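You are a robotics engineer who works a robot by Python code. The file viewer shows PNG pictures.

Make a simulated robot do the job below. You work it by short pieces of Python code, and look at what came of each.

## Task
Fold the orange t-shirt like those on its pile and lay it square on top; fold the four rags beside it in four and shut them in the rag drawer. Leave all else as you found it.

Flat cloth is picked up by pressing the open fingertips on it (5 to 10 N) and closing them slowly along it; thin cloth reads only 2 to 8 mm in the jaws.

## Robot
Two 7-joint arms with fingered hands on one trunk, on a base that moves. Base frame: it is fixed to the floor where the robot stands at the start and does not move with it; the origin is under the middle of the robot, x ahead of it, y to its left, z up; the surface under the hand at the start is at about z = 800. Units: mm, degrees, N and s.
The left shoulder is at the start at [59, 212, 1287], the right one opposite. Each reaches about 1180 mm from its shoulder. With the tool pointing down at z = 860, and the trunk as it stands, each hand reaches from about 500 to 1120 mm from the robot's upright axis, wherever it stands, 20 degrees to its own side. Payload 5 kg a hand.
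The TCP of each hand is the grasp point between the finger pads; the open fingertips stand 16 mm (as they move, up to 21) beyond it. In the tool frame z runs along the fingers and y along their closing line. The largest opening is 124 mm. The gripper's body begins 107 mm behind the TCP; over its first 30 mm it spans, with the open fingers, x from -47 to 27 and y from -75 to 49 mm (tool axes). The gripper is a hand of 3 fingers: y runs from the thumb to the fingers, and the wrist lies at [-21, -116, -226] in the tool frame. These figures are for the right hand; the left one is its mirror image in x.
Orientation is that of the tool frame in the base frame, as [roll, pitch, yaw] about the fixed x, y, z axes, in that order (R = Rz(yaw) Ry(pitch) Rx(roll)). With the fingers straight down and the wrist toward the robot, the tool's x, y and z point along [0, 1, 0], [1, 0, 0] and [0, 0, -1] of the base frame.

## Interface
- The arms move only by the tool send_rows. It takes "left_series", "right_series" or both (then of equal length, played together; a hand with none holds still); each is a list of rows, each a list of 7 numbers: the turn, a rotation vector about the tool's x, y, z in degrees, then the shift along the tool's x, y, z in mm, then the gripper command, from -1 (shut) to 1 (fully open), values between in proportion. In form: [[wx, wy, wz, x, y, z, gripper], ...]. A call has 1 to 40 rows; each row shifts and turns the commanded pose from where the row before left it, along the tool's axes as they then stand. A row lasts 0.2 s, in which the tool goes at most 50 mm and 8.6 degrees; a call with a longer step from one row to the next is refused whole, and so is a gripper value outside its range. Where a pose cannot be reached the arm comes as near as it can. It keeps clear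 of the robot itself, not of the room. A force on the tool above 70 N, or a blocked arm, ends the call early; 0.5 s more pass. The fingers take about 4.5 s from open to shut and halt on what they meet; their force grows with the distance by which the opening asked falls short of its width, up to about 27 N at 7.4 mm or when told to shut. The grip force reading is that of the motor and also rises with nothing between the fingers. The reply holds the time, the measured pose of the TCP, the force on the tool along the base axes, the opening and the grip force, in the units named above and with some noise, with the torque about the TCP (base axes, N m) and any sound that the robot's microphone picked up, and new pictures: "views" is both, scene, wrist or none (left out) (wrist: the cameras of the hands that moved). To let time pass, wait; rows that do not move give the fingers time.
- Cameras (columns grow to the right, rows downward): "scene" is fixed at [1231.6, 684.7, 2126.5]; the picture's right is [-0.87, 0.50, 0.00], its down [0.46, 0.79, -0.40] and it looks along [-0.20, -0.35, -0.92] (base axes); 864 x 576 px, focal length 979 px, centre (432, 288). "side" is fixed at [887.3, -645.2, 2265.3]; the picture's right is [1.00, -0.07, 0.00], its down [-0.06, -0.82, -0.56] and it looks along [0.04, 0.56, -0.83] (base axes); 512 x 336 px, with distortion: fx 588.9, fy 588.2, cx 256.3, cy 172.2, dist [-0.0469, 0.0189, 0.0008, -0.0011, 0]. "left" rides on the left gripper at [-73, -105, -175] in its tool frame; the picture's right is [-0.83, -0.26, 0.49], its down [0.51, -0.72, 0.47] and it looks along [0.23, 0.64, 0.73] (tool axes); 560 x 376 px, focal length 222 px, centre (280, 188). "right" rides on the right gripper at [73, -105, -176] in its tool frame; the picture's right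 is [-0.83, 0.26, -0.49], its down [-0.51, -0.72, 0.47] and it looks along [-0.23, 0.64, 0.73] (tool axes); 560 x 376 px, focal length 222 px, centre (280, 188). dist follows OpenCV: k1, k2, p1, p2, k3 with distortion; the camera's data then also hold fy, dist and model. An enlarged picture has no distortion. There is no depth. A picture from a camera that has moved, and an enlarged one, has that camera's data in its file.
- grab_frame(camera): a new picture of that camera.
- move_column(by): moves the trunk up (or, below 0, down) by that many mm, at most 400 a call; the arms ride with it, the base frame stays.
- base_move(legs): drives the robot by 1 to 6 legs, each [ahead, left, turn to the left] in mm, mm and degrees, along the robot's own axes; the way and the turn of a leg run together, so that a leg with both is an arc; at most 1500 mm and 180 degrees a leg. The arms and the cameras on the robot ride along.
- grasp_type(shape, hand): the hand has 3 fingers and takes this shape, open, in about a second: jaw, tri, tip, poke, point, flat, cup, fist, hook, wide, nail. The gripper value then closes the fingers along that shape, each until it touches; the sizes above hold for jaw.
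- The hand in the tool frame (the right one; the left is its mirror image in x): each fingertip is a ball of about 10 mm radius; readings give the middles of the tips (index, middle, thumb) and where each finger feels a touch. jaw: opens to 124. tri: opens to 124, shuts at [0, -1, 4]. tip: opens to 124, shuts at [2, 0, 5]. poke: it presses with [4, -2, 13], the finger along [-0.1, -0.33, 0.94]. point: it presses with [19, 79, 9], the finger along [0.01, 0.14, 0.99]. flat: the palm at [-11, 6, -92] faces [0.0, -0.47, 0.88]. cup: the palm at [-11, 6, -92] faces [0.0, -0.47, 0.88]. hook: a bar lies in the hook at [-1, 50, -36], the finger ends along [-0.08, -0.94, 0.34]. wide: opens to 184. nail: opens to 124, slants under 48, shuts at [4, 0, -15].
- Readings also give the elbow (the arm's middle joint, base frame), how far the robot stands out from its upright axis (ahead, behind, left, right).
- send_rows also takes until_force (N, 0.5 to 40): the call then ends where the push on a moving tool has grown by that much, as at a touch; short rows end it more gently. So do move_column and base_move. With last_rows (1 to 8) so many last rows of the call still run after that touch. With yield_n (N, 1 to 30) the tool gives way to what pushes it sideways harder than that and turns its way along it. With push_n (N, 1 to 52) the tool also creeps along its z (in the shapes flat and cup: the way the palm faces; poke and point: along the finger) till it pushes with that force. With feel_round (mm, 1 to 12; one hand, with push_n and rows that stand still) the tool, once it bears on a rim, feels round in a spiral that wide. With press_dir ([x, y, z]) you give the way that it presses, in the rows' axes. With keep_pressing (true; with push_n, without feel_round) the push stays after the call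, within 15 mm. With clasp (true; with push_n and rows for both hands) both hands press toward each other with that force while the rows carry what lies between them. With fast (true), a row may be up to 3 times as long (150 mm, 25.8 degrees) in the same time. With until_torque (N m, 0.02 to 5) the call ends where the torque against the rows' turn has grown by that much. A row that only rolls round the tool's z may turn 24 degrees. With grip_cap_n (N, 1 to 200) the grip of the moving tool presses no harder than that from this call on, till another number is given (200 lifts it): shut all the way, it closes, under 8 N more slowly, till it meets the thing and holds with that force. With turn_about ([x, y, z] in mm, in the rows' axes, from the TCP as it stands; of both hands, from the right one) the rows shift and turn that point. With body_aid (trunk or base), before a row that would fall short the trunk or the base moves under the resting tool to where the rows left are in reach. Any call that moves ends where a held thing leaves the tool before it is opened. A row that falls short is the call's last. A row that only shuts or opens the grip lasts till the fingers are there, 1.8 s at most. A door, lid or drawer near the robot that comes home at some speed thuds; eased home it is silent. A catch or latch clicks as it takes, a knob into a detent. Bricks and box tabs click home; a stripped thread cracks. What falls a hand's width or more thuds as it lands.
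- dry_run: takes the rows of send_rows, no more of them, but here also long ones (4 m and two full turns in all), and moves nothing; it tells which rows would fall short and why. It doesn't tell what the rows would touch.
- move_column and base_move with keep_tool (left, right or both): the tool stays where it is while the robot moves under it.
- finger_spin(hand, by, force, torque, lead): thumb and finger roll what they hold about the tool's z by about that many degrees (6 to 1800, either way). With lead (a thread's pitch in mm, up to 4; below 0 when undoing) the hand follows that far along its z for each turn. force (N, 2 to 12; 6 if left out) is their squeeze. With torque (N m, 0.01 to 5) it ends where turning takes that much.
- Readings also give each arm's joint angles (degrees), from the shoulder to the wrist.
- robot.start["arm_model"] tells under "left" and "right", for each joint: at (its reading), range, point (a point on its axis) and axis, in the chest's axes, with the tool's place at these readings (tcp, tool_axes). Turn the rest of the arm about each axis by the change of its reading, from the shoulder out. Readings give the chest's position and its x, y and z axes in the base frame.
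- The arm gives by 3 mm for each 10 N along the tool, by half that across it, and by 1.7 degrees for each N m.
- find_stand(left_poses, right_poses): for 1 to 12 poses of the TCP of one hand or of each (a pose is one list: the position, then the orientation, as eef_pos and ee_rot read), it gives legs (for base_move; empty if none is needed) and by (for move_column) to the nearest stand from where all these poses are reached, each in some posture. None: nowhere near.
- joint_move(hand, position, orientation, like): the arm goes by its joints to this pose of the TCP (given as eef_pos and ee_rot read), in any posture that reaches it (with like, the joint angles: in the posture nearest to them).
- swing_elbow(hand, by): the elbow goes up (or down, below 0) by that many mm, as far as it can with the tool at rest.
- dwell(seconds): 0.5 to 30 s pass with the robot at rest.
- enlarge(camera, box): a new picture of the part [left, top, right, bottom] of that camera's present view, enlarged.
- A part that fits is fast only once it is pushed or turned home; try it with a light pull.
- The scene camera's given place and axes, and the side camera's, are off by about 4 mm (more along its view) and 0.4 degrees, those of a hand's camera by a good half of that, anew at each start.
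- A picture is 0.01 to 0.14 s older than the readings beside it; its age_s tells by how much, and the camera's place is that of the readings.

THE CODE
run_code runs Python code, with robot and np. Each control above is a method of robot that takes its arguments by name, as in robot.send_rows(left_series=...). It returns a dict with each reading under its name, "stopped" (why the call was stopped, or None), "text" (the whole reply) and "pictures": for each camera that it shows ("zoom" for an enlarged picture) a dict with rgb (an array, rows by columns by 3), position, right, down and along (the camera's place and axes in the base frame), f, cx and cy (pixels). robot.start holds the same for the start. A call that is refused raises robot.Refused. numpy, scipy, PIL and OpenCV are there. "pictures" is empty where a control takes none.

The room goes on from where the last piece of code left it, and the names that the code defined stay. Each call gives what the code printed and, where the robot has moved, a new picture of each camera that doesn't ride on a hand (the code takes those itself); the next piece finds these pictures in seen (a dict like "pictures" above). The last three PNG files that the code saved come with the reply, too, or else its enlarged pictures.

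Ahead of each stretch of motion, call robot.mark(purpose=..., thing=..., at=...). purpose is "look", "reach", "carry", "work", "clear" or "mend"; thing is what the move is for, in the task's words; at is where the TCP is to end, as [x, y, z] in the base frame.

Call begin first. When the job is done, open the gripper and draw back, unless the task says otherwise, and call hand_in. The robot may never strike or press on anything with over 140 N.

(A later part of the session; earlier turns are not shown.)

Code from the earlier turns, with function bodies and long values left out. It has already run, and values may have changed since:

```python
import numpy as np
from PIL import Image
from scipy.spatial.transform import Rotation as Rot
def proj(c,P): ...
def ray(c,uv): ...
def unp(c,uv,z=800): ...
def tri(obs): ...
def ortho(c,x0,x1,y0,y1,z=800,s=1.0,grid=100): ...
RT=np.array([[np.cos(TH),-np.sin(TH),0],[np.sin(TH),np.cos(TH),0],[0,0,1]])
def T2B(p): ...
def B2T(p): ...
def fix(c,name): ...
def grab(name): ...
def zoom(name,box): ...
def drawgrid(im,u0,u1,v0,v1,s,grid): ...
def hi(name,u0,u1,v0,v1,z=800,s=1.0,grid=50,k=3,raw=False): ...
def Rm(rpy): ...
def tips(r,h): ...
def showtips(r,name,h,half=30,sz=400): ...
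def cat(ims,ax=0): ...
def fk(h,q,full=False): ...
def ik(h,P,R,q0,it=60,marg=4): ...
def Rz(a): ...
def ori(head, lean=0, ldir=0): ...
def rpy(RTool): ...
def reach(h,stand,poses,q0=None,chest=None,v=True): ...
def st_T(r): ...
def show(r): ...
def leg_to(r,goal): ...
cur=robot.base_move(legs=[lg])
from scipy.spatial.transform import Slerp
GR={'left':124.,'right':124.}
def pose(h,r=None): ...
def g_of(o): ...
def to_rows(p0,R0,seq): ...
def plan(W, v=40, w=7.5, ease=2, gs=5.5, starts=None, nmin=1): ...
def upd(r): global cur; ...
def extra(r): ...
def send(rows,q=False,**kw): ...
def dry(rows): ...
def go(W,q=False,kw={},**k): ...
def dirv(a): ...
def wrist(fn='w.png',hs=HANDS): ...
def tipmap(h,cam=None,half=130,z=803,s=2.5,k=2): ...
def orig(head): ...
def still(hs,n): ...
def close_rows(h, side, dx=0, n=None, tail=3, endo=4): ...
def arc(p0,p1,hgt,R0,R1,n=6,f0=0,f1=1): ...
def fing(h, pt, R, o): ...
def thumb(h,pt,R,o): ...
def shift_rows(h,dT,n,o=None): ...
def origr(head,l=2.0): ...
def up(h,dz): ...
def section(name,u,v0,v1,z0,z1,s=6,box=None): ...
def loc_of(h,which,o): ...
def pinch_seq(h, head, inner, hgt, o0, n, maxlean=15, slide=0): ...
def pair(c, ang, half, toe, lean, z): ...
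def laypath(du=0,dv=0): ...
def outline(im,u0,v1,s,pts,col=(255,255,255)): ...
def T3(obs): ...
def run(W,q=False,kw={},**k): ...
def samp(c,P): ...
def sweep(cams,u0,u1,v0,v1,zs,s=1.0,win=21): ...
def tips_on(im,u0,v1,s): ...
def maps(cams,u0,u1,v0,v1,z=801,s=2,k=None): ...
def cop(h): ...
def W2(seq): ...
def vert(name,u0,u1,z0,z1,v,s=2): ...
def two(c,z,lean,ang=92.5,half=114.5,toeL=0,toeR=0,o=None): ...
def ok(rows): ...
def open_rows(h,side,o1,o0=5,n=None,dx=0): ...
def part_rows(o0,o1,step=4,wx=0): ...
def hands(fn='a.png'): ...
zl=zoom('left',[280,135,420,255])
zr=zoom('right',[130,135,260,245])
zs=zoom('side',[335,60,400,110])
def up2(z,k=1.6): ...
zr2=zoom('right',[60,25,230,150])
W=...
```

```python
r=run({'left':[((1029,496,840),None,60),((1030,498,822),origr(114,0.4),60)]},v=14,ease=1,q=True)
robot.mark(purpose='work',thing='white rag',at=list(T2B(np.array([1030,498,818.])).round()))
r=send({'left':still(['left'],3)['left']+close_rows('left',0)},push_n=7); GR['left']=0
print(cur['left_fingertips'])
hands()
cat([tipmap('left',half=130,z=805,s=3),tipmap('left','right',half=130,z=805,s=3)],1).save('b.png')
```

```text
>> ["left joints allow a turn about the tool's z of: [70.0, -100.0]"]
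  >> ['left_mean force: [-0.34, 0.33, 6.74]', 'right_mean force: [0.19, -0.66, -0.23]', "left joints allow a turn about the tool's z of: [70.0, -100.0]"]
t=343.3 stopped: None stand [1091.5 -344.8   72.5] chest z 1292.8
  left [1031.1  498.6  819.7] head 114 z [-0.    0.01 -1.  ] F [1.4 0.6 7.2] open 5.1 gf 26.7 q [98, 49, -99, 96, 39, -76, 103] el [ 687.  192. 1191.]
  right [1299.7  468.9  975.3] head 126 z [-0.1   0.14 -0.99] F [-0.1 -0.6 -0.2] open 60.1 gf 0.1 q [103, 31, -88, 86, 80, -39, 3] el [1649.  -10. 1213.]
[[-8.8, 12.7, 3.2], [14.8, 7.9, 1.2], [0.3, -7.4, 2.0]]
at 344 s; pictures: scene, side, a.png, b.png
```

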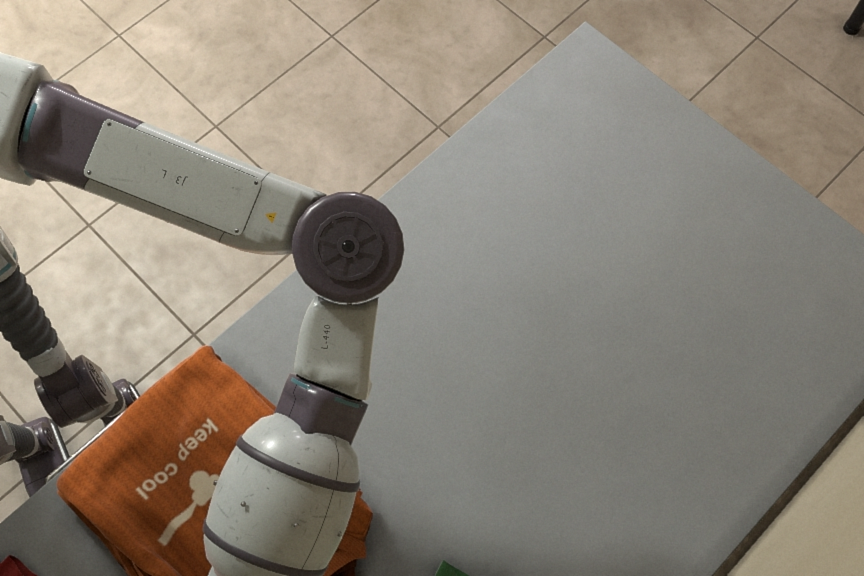

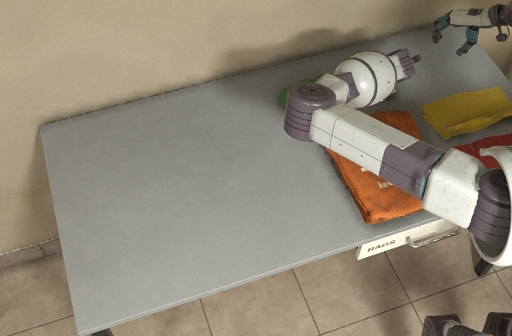

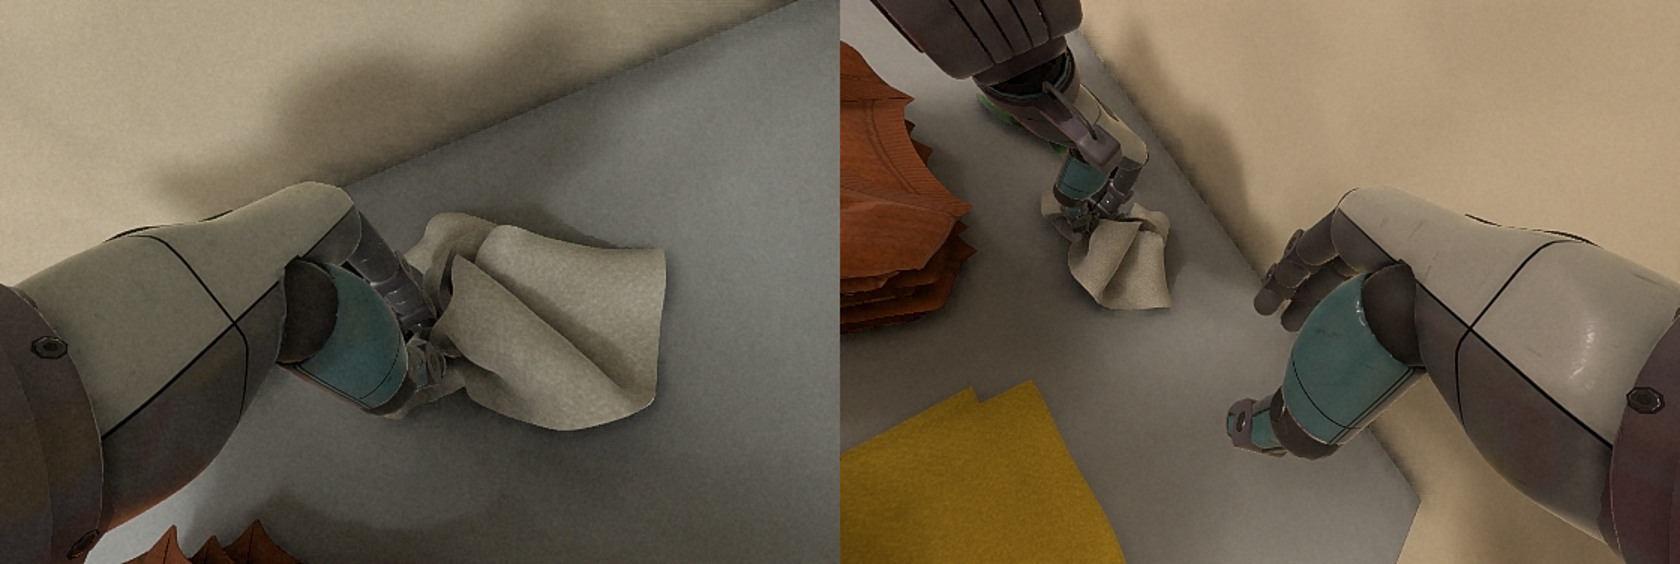

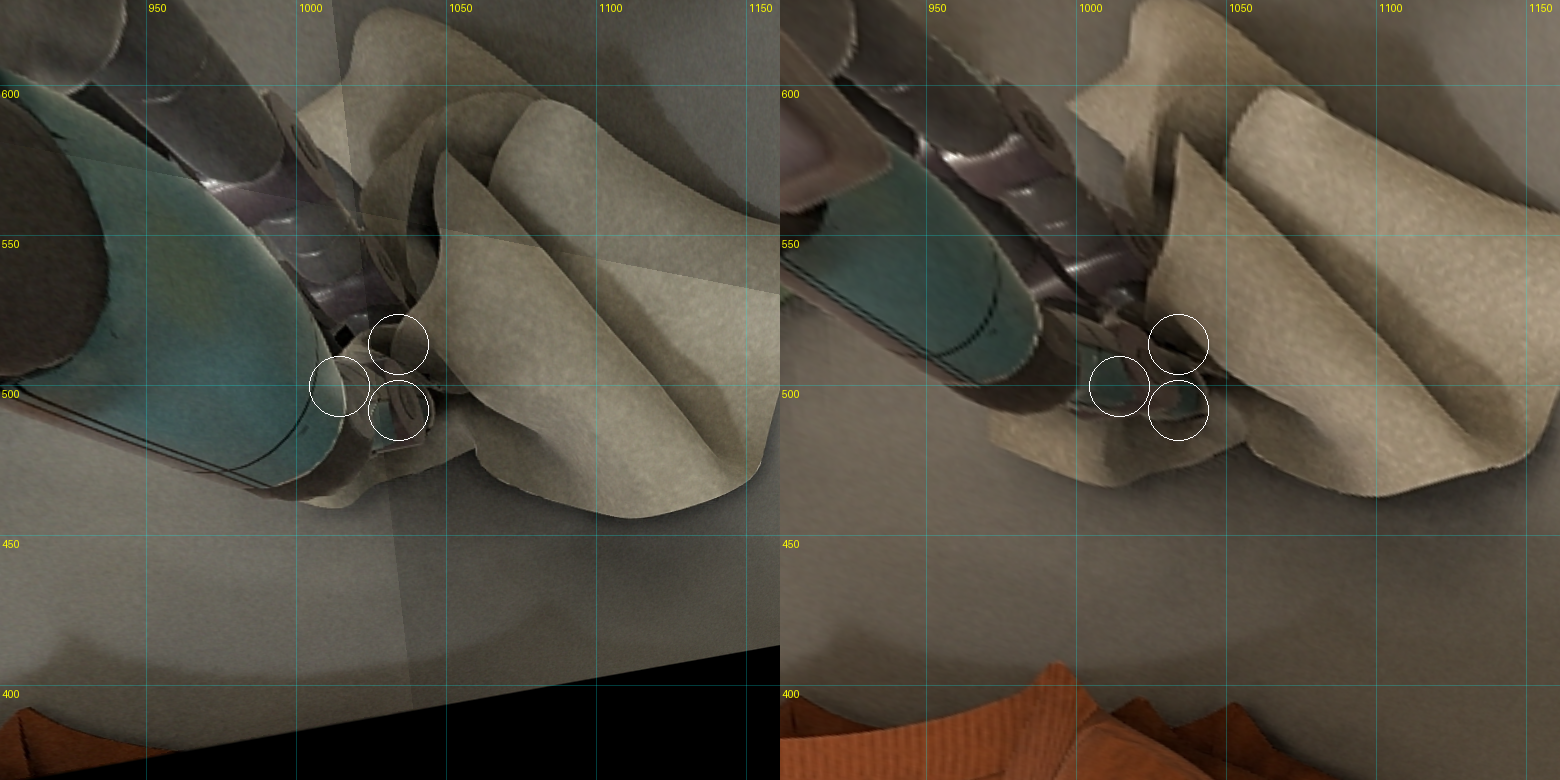

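```python
robot.mark(purpose='carry',thing='white rag',at=list(T2B(np.array([1060,505,1260.])).round()))
W={'left':[((1033,500,850),None,None),((1055,515,980),origr(110,6),None),((1062,505,1262),origr(100,25),None)]}
r=run(W,v=35,ease=4)
hands()
Image.fromarray(zoom('side',[300,0,460,130])['rgb']).save('c.png')
```

```text
>> ["left joints allow a turn about the tool's z of: [240.0, -90.0]"]
t=347.5 stopped: None stand [1091.5 -344.8   72.5] chest z 1292.6
  left [1061.4  507.9 1256.9] head 100 z [-0.08  0.41 -0.91] F [0.1 0.2 0. ] open 3.7 gf 26.9 q [126, 54, -89, 113, 40, -91, 83] el [ 657.  179. 1354.]
  right [1299.8  469.9  974.6] head 126 z [-0.1   0.14 -0.99] F [-0.1 -0.5 -0.2] open 60.1 gf 0.0 q [103, 31, -88, 86, 80, -39, 3] el [1649.  -10. 1213.]
at 348 s; pictures: scene, side, a.png, c.png
```

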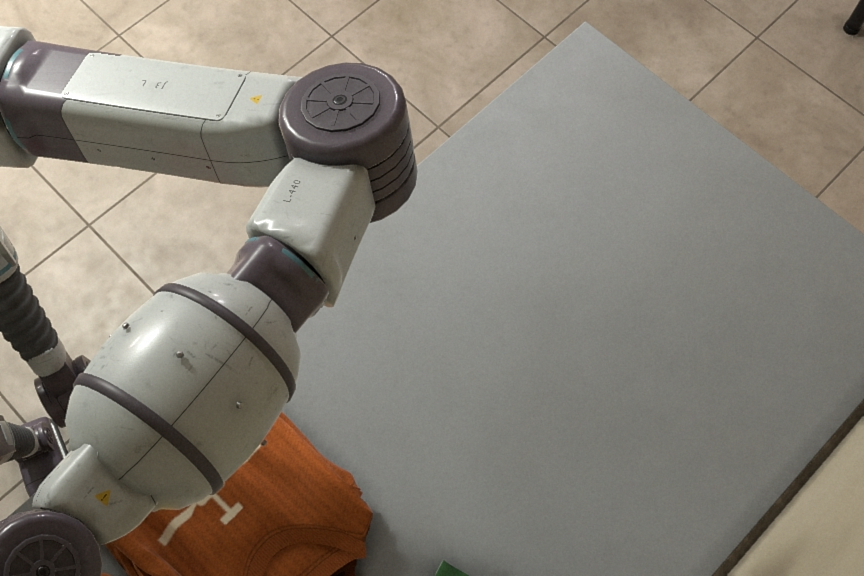

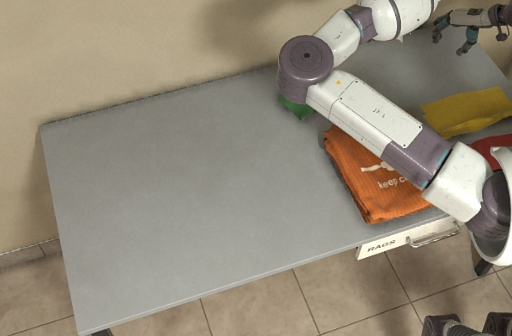

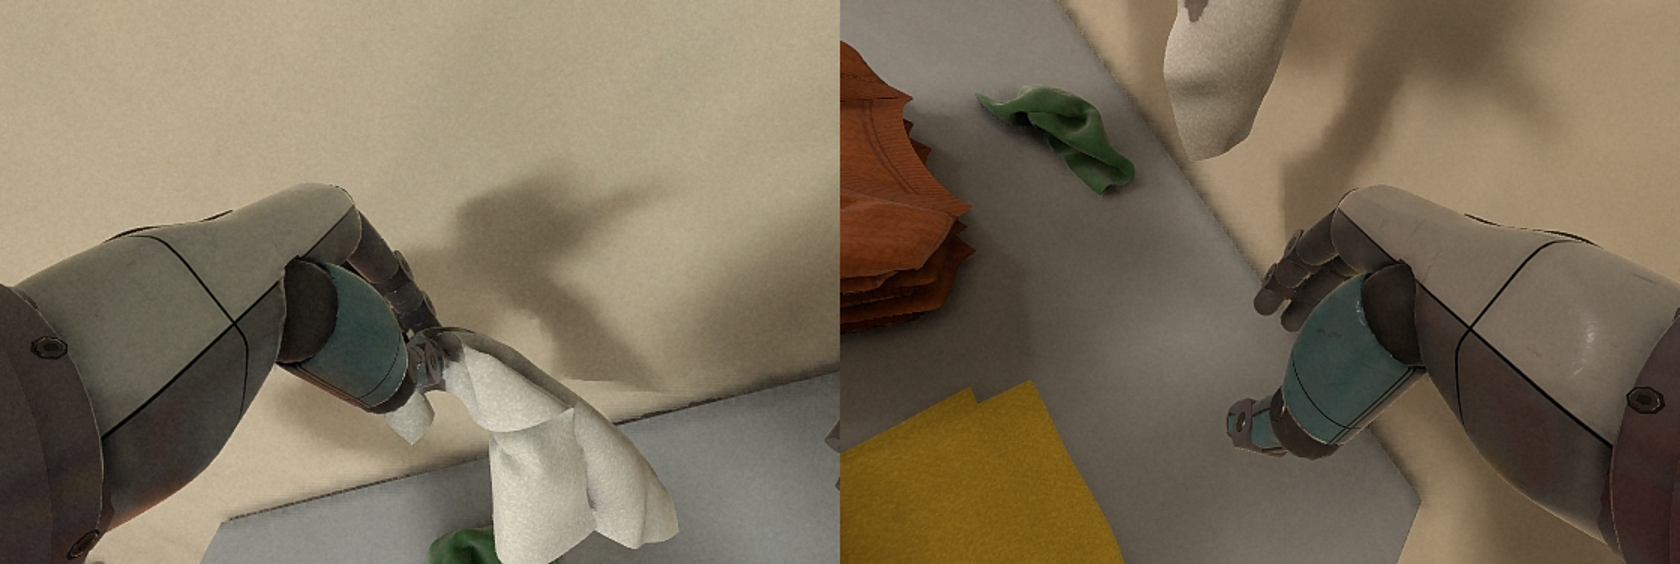

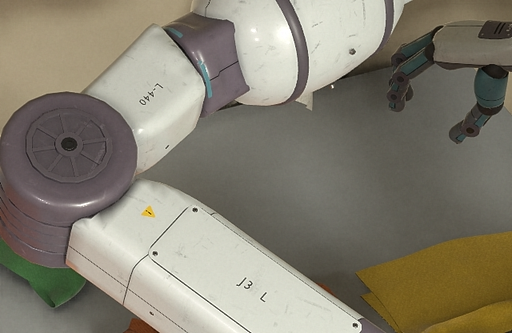

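```python
zl=zoom('left',[240,200,480,376]); zr=zoom('right',[170,0,350,120])
cat([up2(zl,1.7),up2(zr,1.5)],1).save('a.png')
cl=grab('left'); cr=grab('right')
for uv in[(1197,160),(1250,135),(1165,65)]:
    d=ray(cr,((uv[0]-840)/1.5,uv[1]/1.5)); o=B2T(cr['position']); d=RT.T@d
    print([ (o+d*(uu-o[0])/d[0]).round().tolist() for uu in(1070,1110,1150)])
```

```text
[[1070.0, 589.0, 942.0], [1110.0, 546.0, 972.0], [1150.0, 503.0, 1003.0]]
[[1070.0, 650.0, 983.0], [1110.0, 597.0, 1007.0], [1150.0, 544.0, 1031.0]]
[[1070.0, 509.0, 1030.0], [1110.0, 479.0, 1046.0], [1150.0, 448.0, 1062.0]]
at 349 s; pictures: a.png
```

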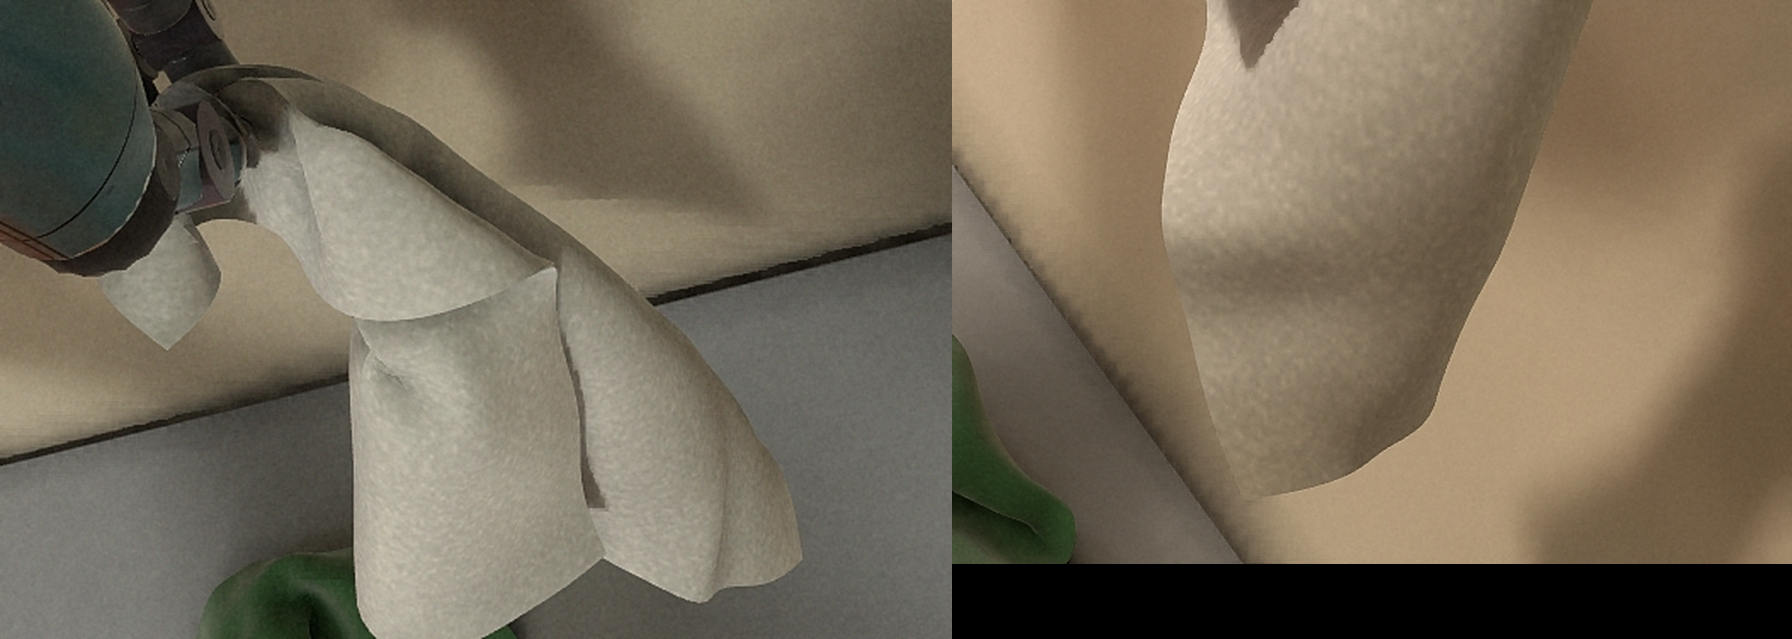

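```python
robot.mark(purpose='carry',thing='white rag',at=list(T2B(np.array([395,374,1257.])).round()))
r=upd(robot.base_move(legs=[leg_to(cur,(680,-430,90))])); show(cur); print(extra(r))
hands()
```

```text
t=353.3 stopped: None stand [ 674.7 -426.3   89.9] chest z 1292.7
  left [ 385.4  377.7 1257.6] head 117 z [-0.19  0.37 -0.91] F [-0.   0.3  0.3] open 3.7 gf 27.1 q [126, 54, -89, 113, 40, -91, 83] el [  97.  -57. 1354.]
  right [624.1 412.7 975.2] head 143 z [-0.14  0.1  -0.99] F [ 0.1 -0.8 -0.1] open 60.1 gf 0.1 q [103, 31, -88, 86, 80, -39, 3] el [1100.   59. 1213.]
[]
at 353 s; pictures: scene, side, a.png
```

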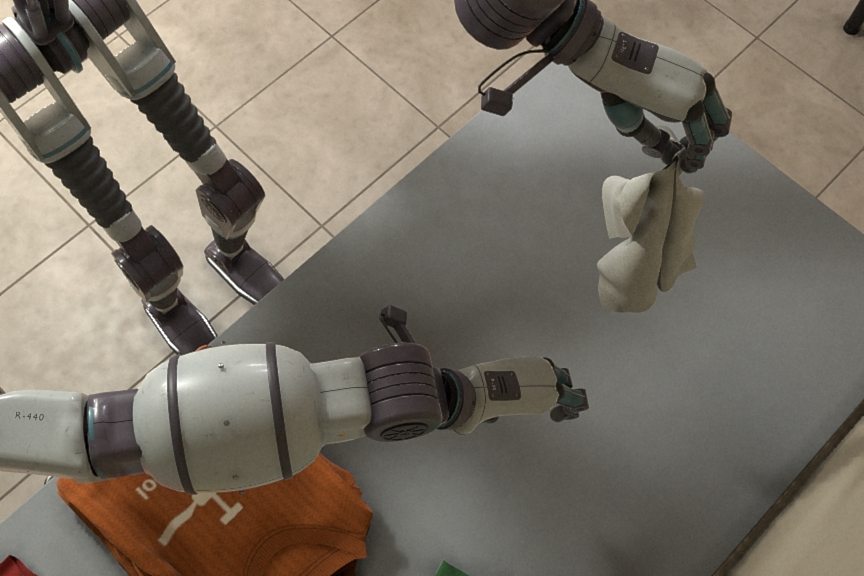

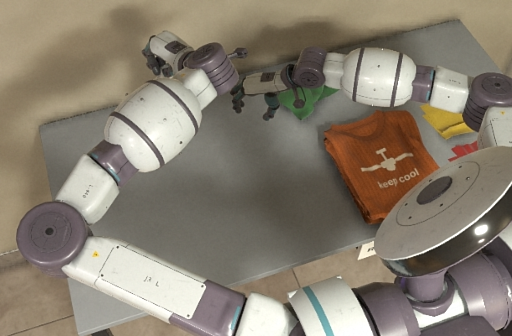

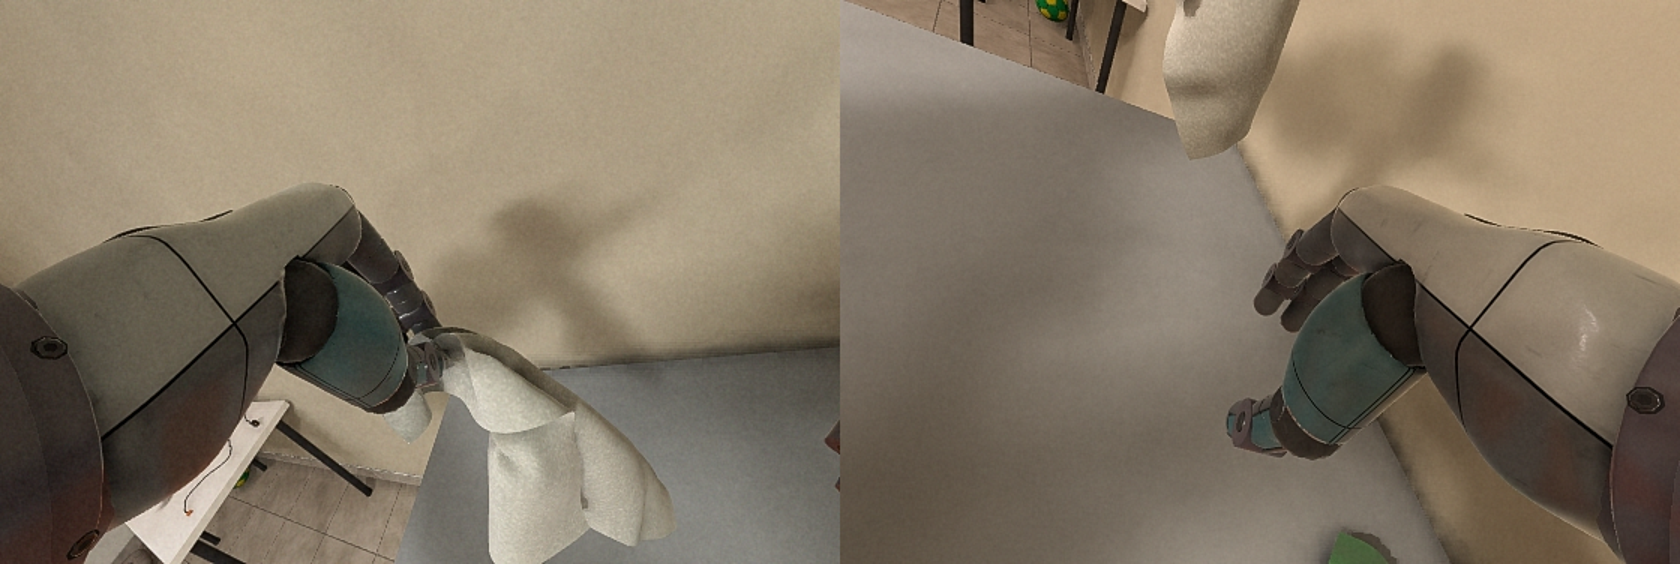

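```python
zs=zoom('scene',[560,130,760,330]); zl=zoom('left',[240,200,480,376]); zr=zoom('right',[170,0,350,120])
up2(zs,1.7).save('a.png')
cat([up2(zl,1.7),up2(zr,1.5)],1).save('b.png')
def epi(c,uv,c2,zs_=(900,1300),n=9):
    return [(B2T(unp(c,uv,z)).round().tolist(),np.round(proj(c2,unp(c,uv,z))).tolist()) for z in np.linspace(*zs_,n)]
print(zs['rgb'].shape)
```

```text
(576, 864, 3)
at 356 s; pictures: a.png, b.png
```

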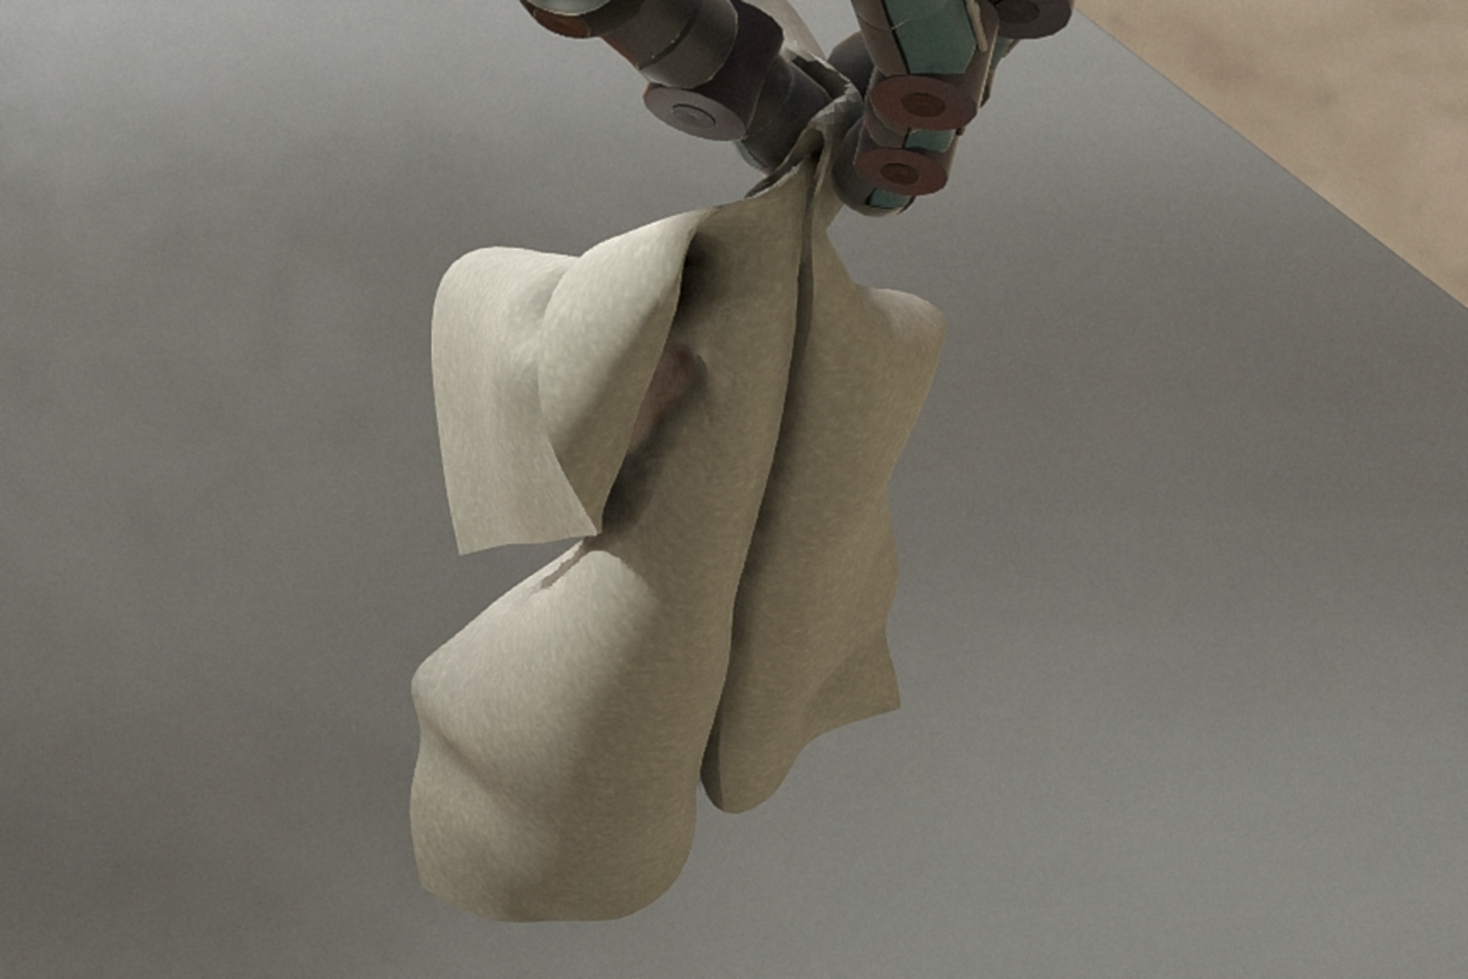

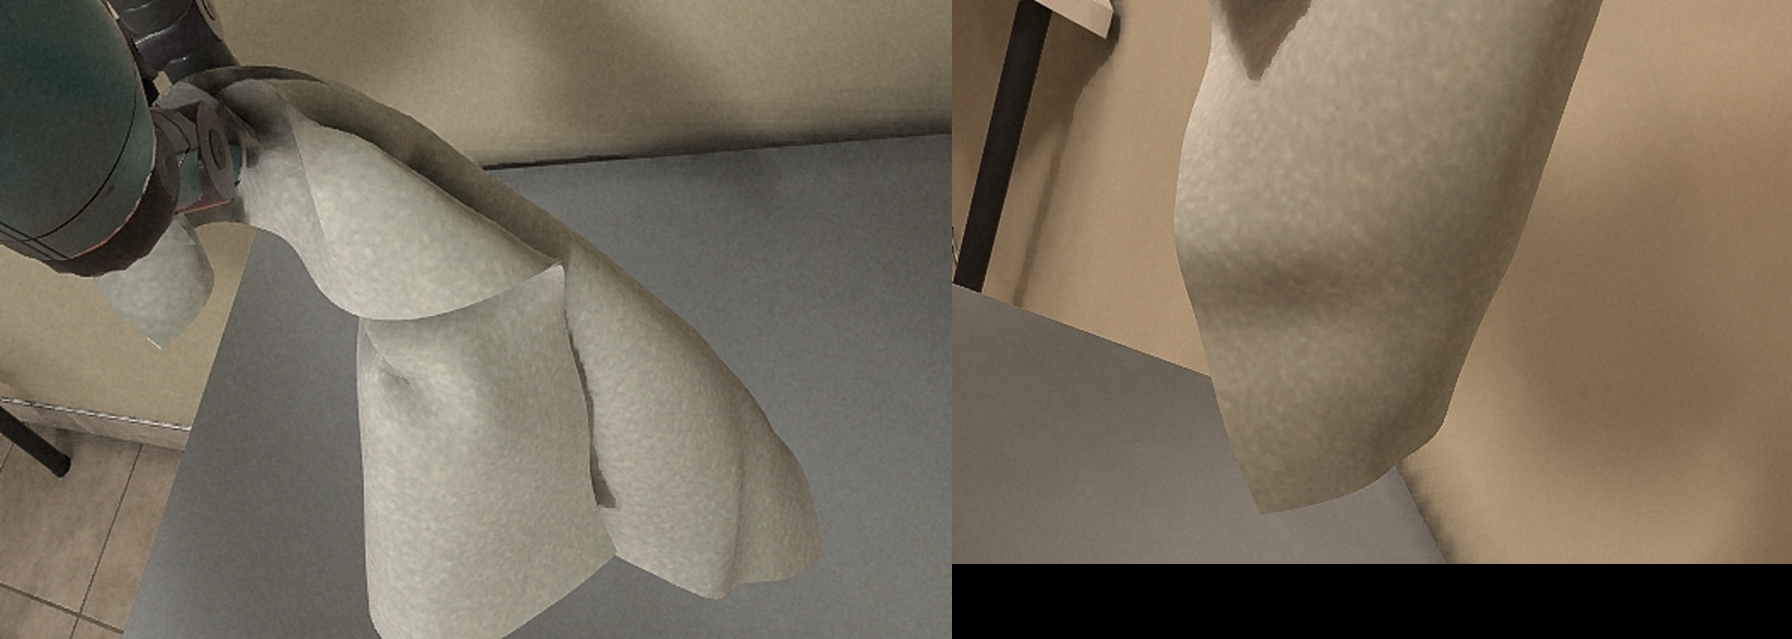

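```python
S=lambda x,y:(zs,(x/1.7,y/1.7)); L=lambda x,y:(zl,(x/1.7,y/1.7)); Rr=lambda x,y:(zr,((x-952)/1.5,y/1.5))
print('B',T3([S(460,553),L(615,553)]))
print('fold',T3([S(600,535),L(562,265)]))
print('Bfoldtop',T3([S(450,265),L(375,630)]))
print('C',T3([S(425,890),Rr(1262,513)]),T3([S(425,890),L(822,560),Rr(1262,513)]))
print('C2',T3([S(660,900),Rr(1442,428)]),T3([S(413,680),L(718,598)]),T3([S(413,680),Rr(1176,225)]))
for x,y in[(900,708)]: print(epi(zs,(x/1.7,y/1.7),zr,(950,1150),5))
```

```text
B (array([ 432.2,  358. , 1073. ]), array([2., 2.]))
fold (array([ 449.2,  396.3, 1163. ]), array([0.8, 0.8]))
Bfoldtop (array([ 387.7,  313.4, 1112.5]), array([3.9, 3.9]))
C (array([472.6, 399.2, 998.4]), array([0.3, 0.3])) (array([473.4, 396.5, 997.4]), array([2.7, 5.1, 2.8]))
C2 (array([ 447.2,  448.4, 1025.8]), array([3., 3.])) (array([ 448.9,  364.2, 1033.9]), array([2.7, 2.7])) (array([ 450.2,  365.9, 1044.7]), array([1.5, 1.5]))
[([322.0, 447.0, 950.0], [177.0, 262.0]), ([348.0, 453.0, 1000.0], [237.0, 210.0]), ([375.0, 458.0, 1050.0], [312.0, 144.0]), ([401.0, 464.0, 1100.0], [409.0, 60.0]), ([427.0, 469.0, 1150.0], [538.0, -53.0])]
at 356 s; pictures: none, as the robot has not moved
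```

```python
def unit(v): v=np.array(v,float); return v/np.linalg.norm(v)
def frame(z,y):
    z=unit(z); y=np.array(y,float); y=unit(y-z*(y@z)); return np.column_stack([np.cross(y,z),y,z])
pL,RL=pose('left'); C0=np.array([473,398,998.]); 
e1=unit([-24,-34,42]); e2=unit([-26,50,28]); b0=unit(e1+e2); n0=-unit(np.cross(e1,e2)); z0=np.cross(b0,n0); print(b0,n0,z0)
def try_(Lp,dyaw,tilt):
    Q=Rz(dyaw); Cn=np.array(Lp)+Q@(C0-pL); b=Q@b0; n=Q@n0; z=Q@z0
    zz=z*np.cos(np.radians(tilt))+b*np.sin(np.radians(tilt)); Rg=frame(zz,n); G=Cn+28*b
    pr,Rr_=pose('right'); Rm_=Slerp([0,1],Rot.from_matrix([Rr_,Rg]))(0.55).as_matrix()
    W={'left':[((pL+Lp)/2+[-30,0,35],None,None),(Lp,Q@RL,None)],'right':[((G[0]+120,250,1050),Rm_,None),(G-85*zz,Rg,56)]}
    W_={'left':W['left']+[(Lp,None,None)],'right':W['right']+[(G,Rg,None)]}
    print(Lp,dyaw,tilt,'G',G.round(),'wrist',(G+Rg@[-21,-116,-226]).round(),ok(plan(W_,v=45,w=8))[1][:150]); return W,G,Rg
for Lp,dy,t in[((560,300,1370),5,25),((560,330,1350),15,20),((500,330,1370),25,25),((560,380,1370),20,25)]: try_(np.array(Lp,float),dy,t)
```

```text
[-0.57154269  0.1531783   0.80614847] [0.82055582 0.11292053 0.5603009 ] [-0.00520477  0.98172571 -0.19023025]
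[ 560.  300. 1370.] 5 25 G [ 629.  331. 1133.] wrist [ 620.  106. 1013.] every row is in reach
[ 560.  330. 1350.] 15 20 G [ 623.  372. 1113.] wrist [ 645.  141. 1009.] every row is in reach
[ 500.  330. 1370.] 25 25 G [ 554.  383. 1133.] wrist [ 623.  168. 1013.] every row is in reach
[ 560.  380. 1370.] 20 25 G [ 619.  428. 1133.] wrist [ 668.  208. 1013.] every row is in reach
at 356 s; pictures: scene, side
```

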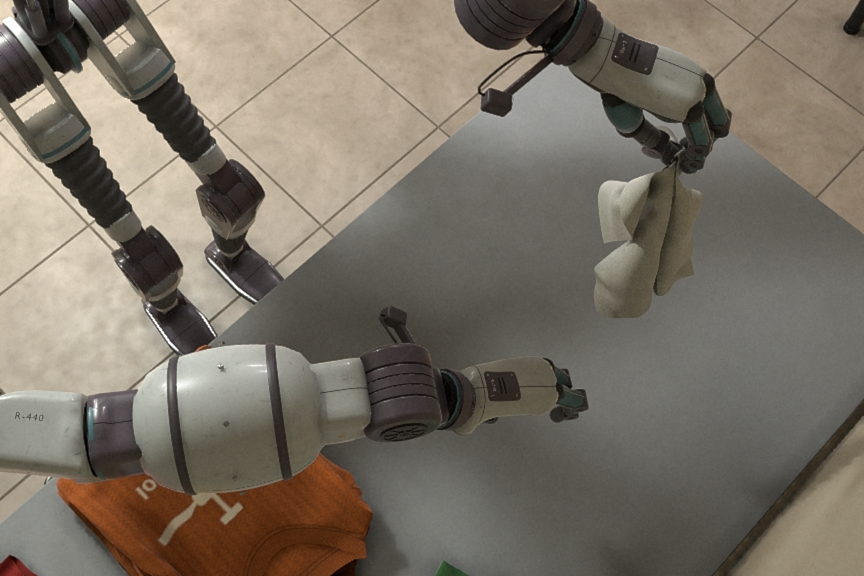

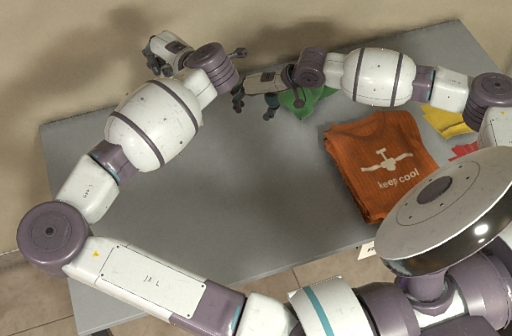

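```python
W,G,Rg=try_(np.array([500,330,1370.]),25,25)
robot.mark(purpose='reach',thing='white rag',at=list(T2B(G).round()))
r=run(W,v=35,w=7,ease=3)
zs=zoom('scene',[440,100,740,400]); hands('b.png'); up2(zs,1.7).save('a.png')
```

```text
[ 500.  330. 1370.] 25 25 G [ 554.  383. 1133.] wrist [ 623.  168. 1013.] every row is in reach
  >> ["left joints allow a turn about the tool's z of: [260.0, -80.0]", "right joints allow a turn about the tool's z of: [160.0, -250.0]"]
t=360.5 stopped: None stand [ 674.7 -426.3   89.9] chest z 1293.6
  left [ 500.9  330.3 1369.9] head 142 z [-0.33  0.25 -0.91] F [-0.5  0.2 -0.5] open 3.7 gf 26.6 q [148, 30, -105, 102, 63, -115, 107] el [ 250.   -5. 1525.]
  right [ 608.3  318.1 1118.1] head 33 z [-0.62  0.76  0.17] F [ 0.1 -0.8 -0.2] open 57.0 gf 0.1 q [26, -19, -12, 110, -19, 2, 67] el [ 725. -306.  837.]
at 361 s; pictures: scene, side, b.png, a.png
```

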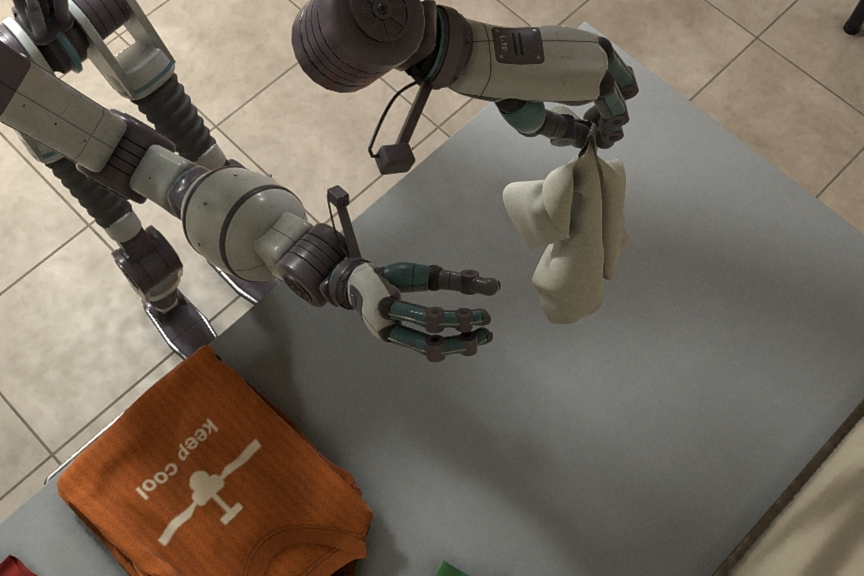

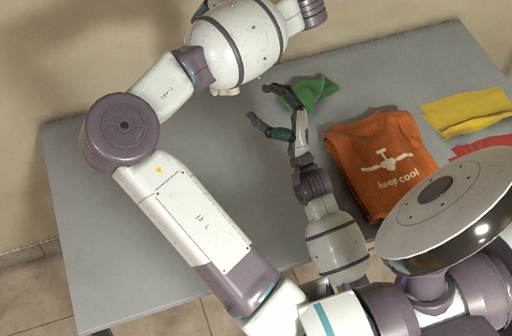

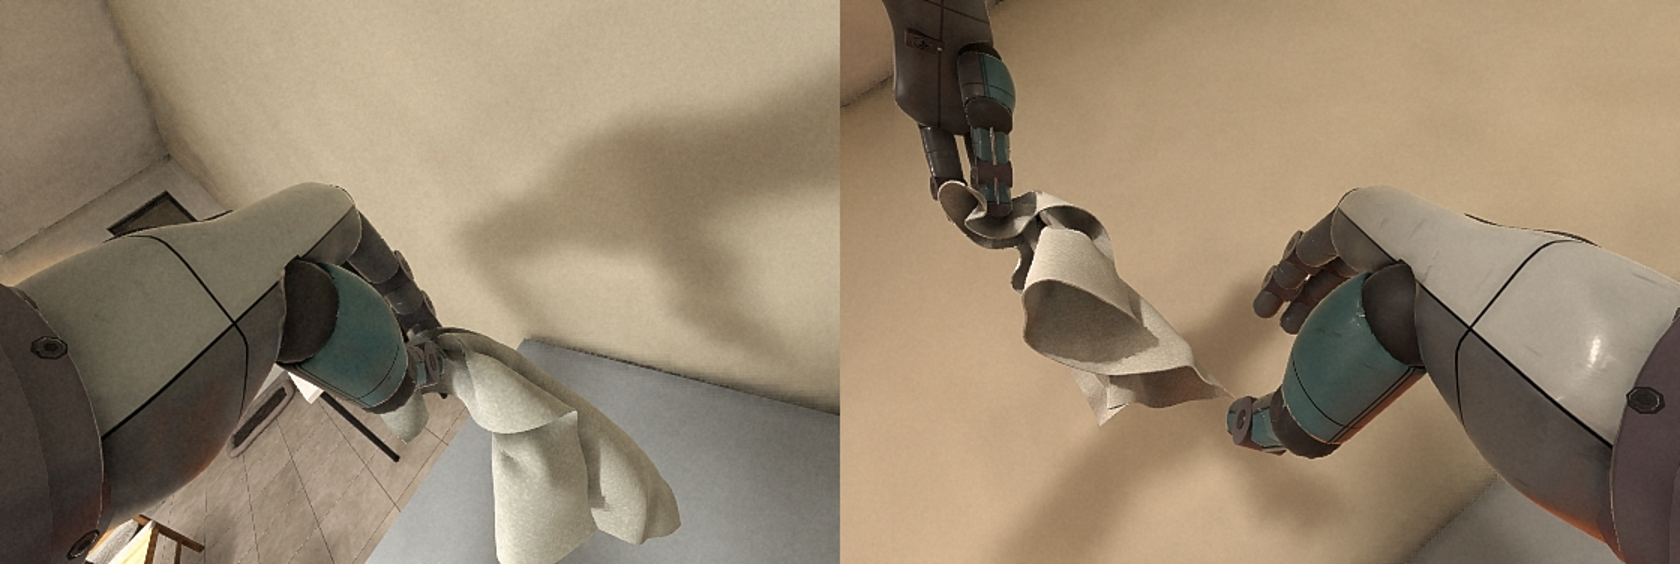

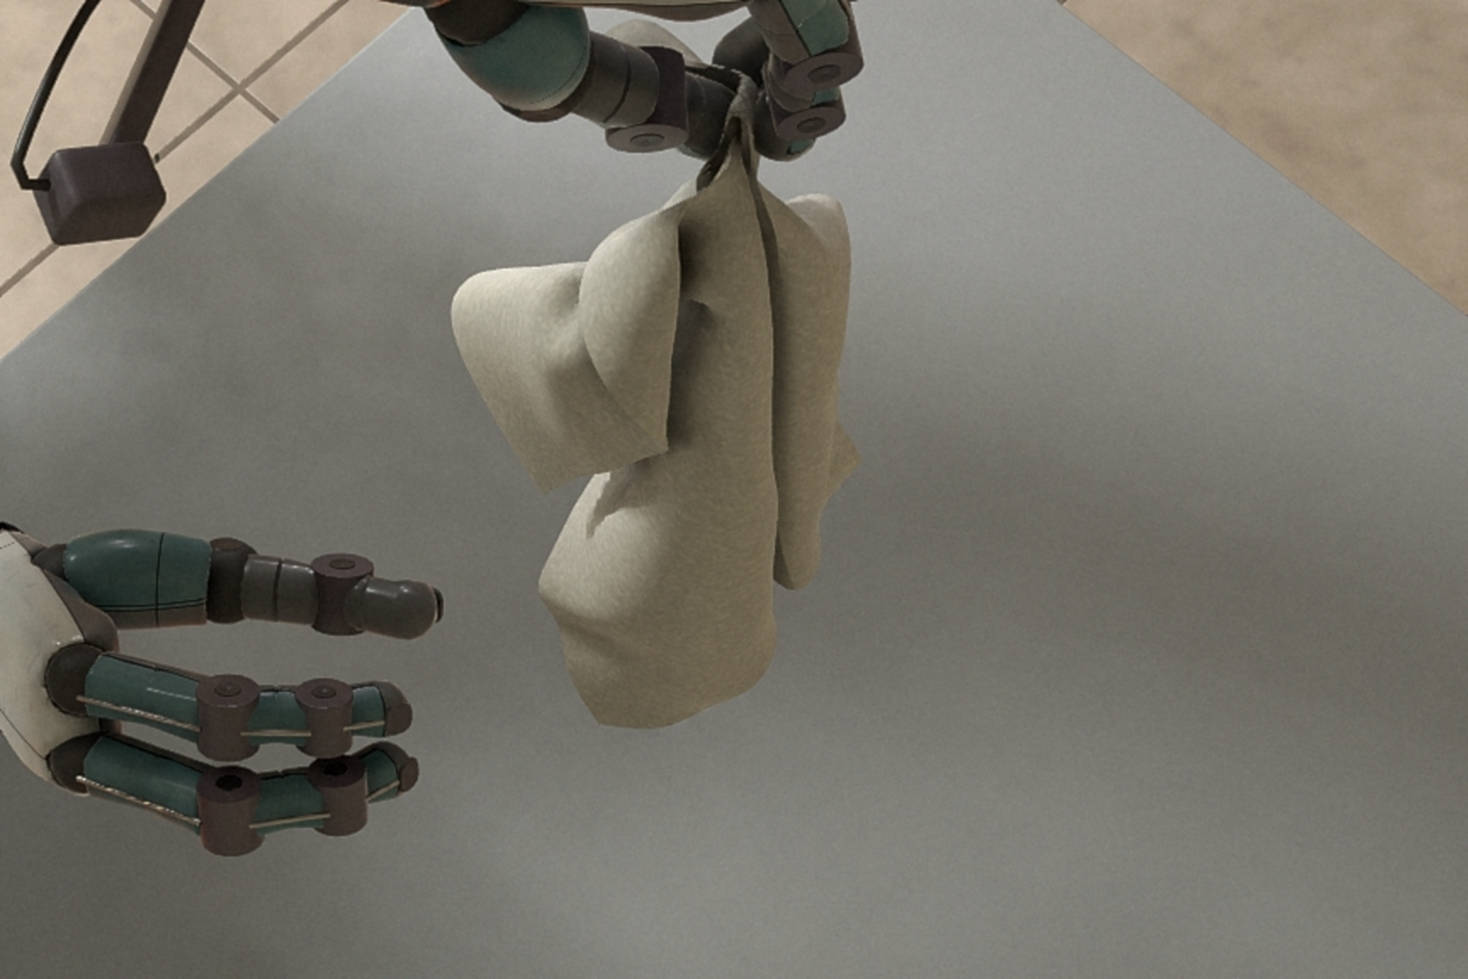

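```python
zs=zoom('scene',[500,240,640,340]); zr=zoom('right',[110,170,320,310])
cat([up2(zs,1.0),up2(zr,1.6)],1).save('a.png')
zs2=zoom('scene',[500,240,640,340]); zr2=zoom('right',[110,170,320,310])
cat([up2(zs2,1.0),up2(zr2,1.6)],1).save('b.png')
```

```text
at 362 s; pictures: a.png, b.png
```

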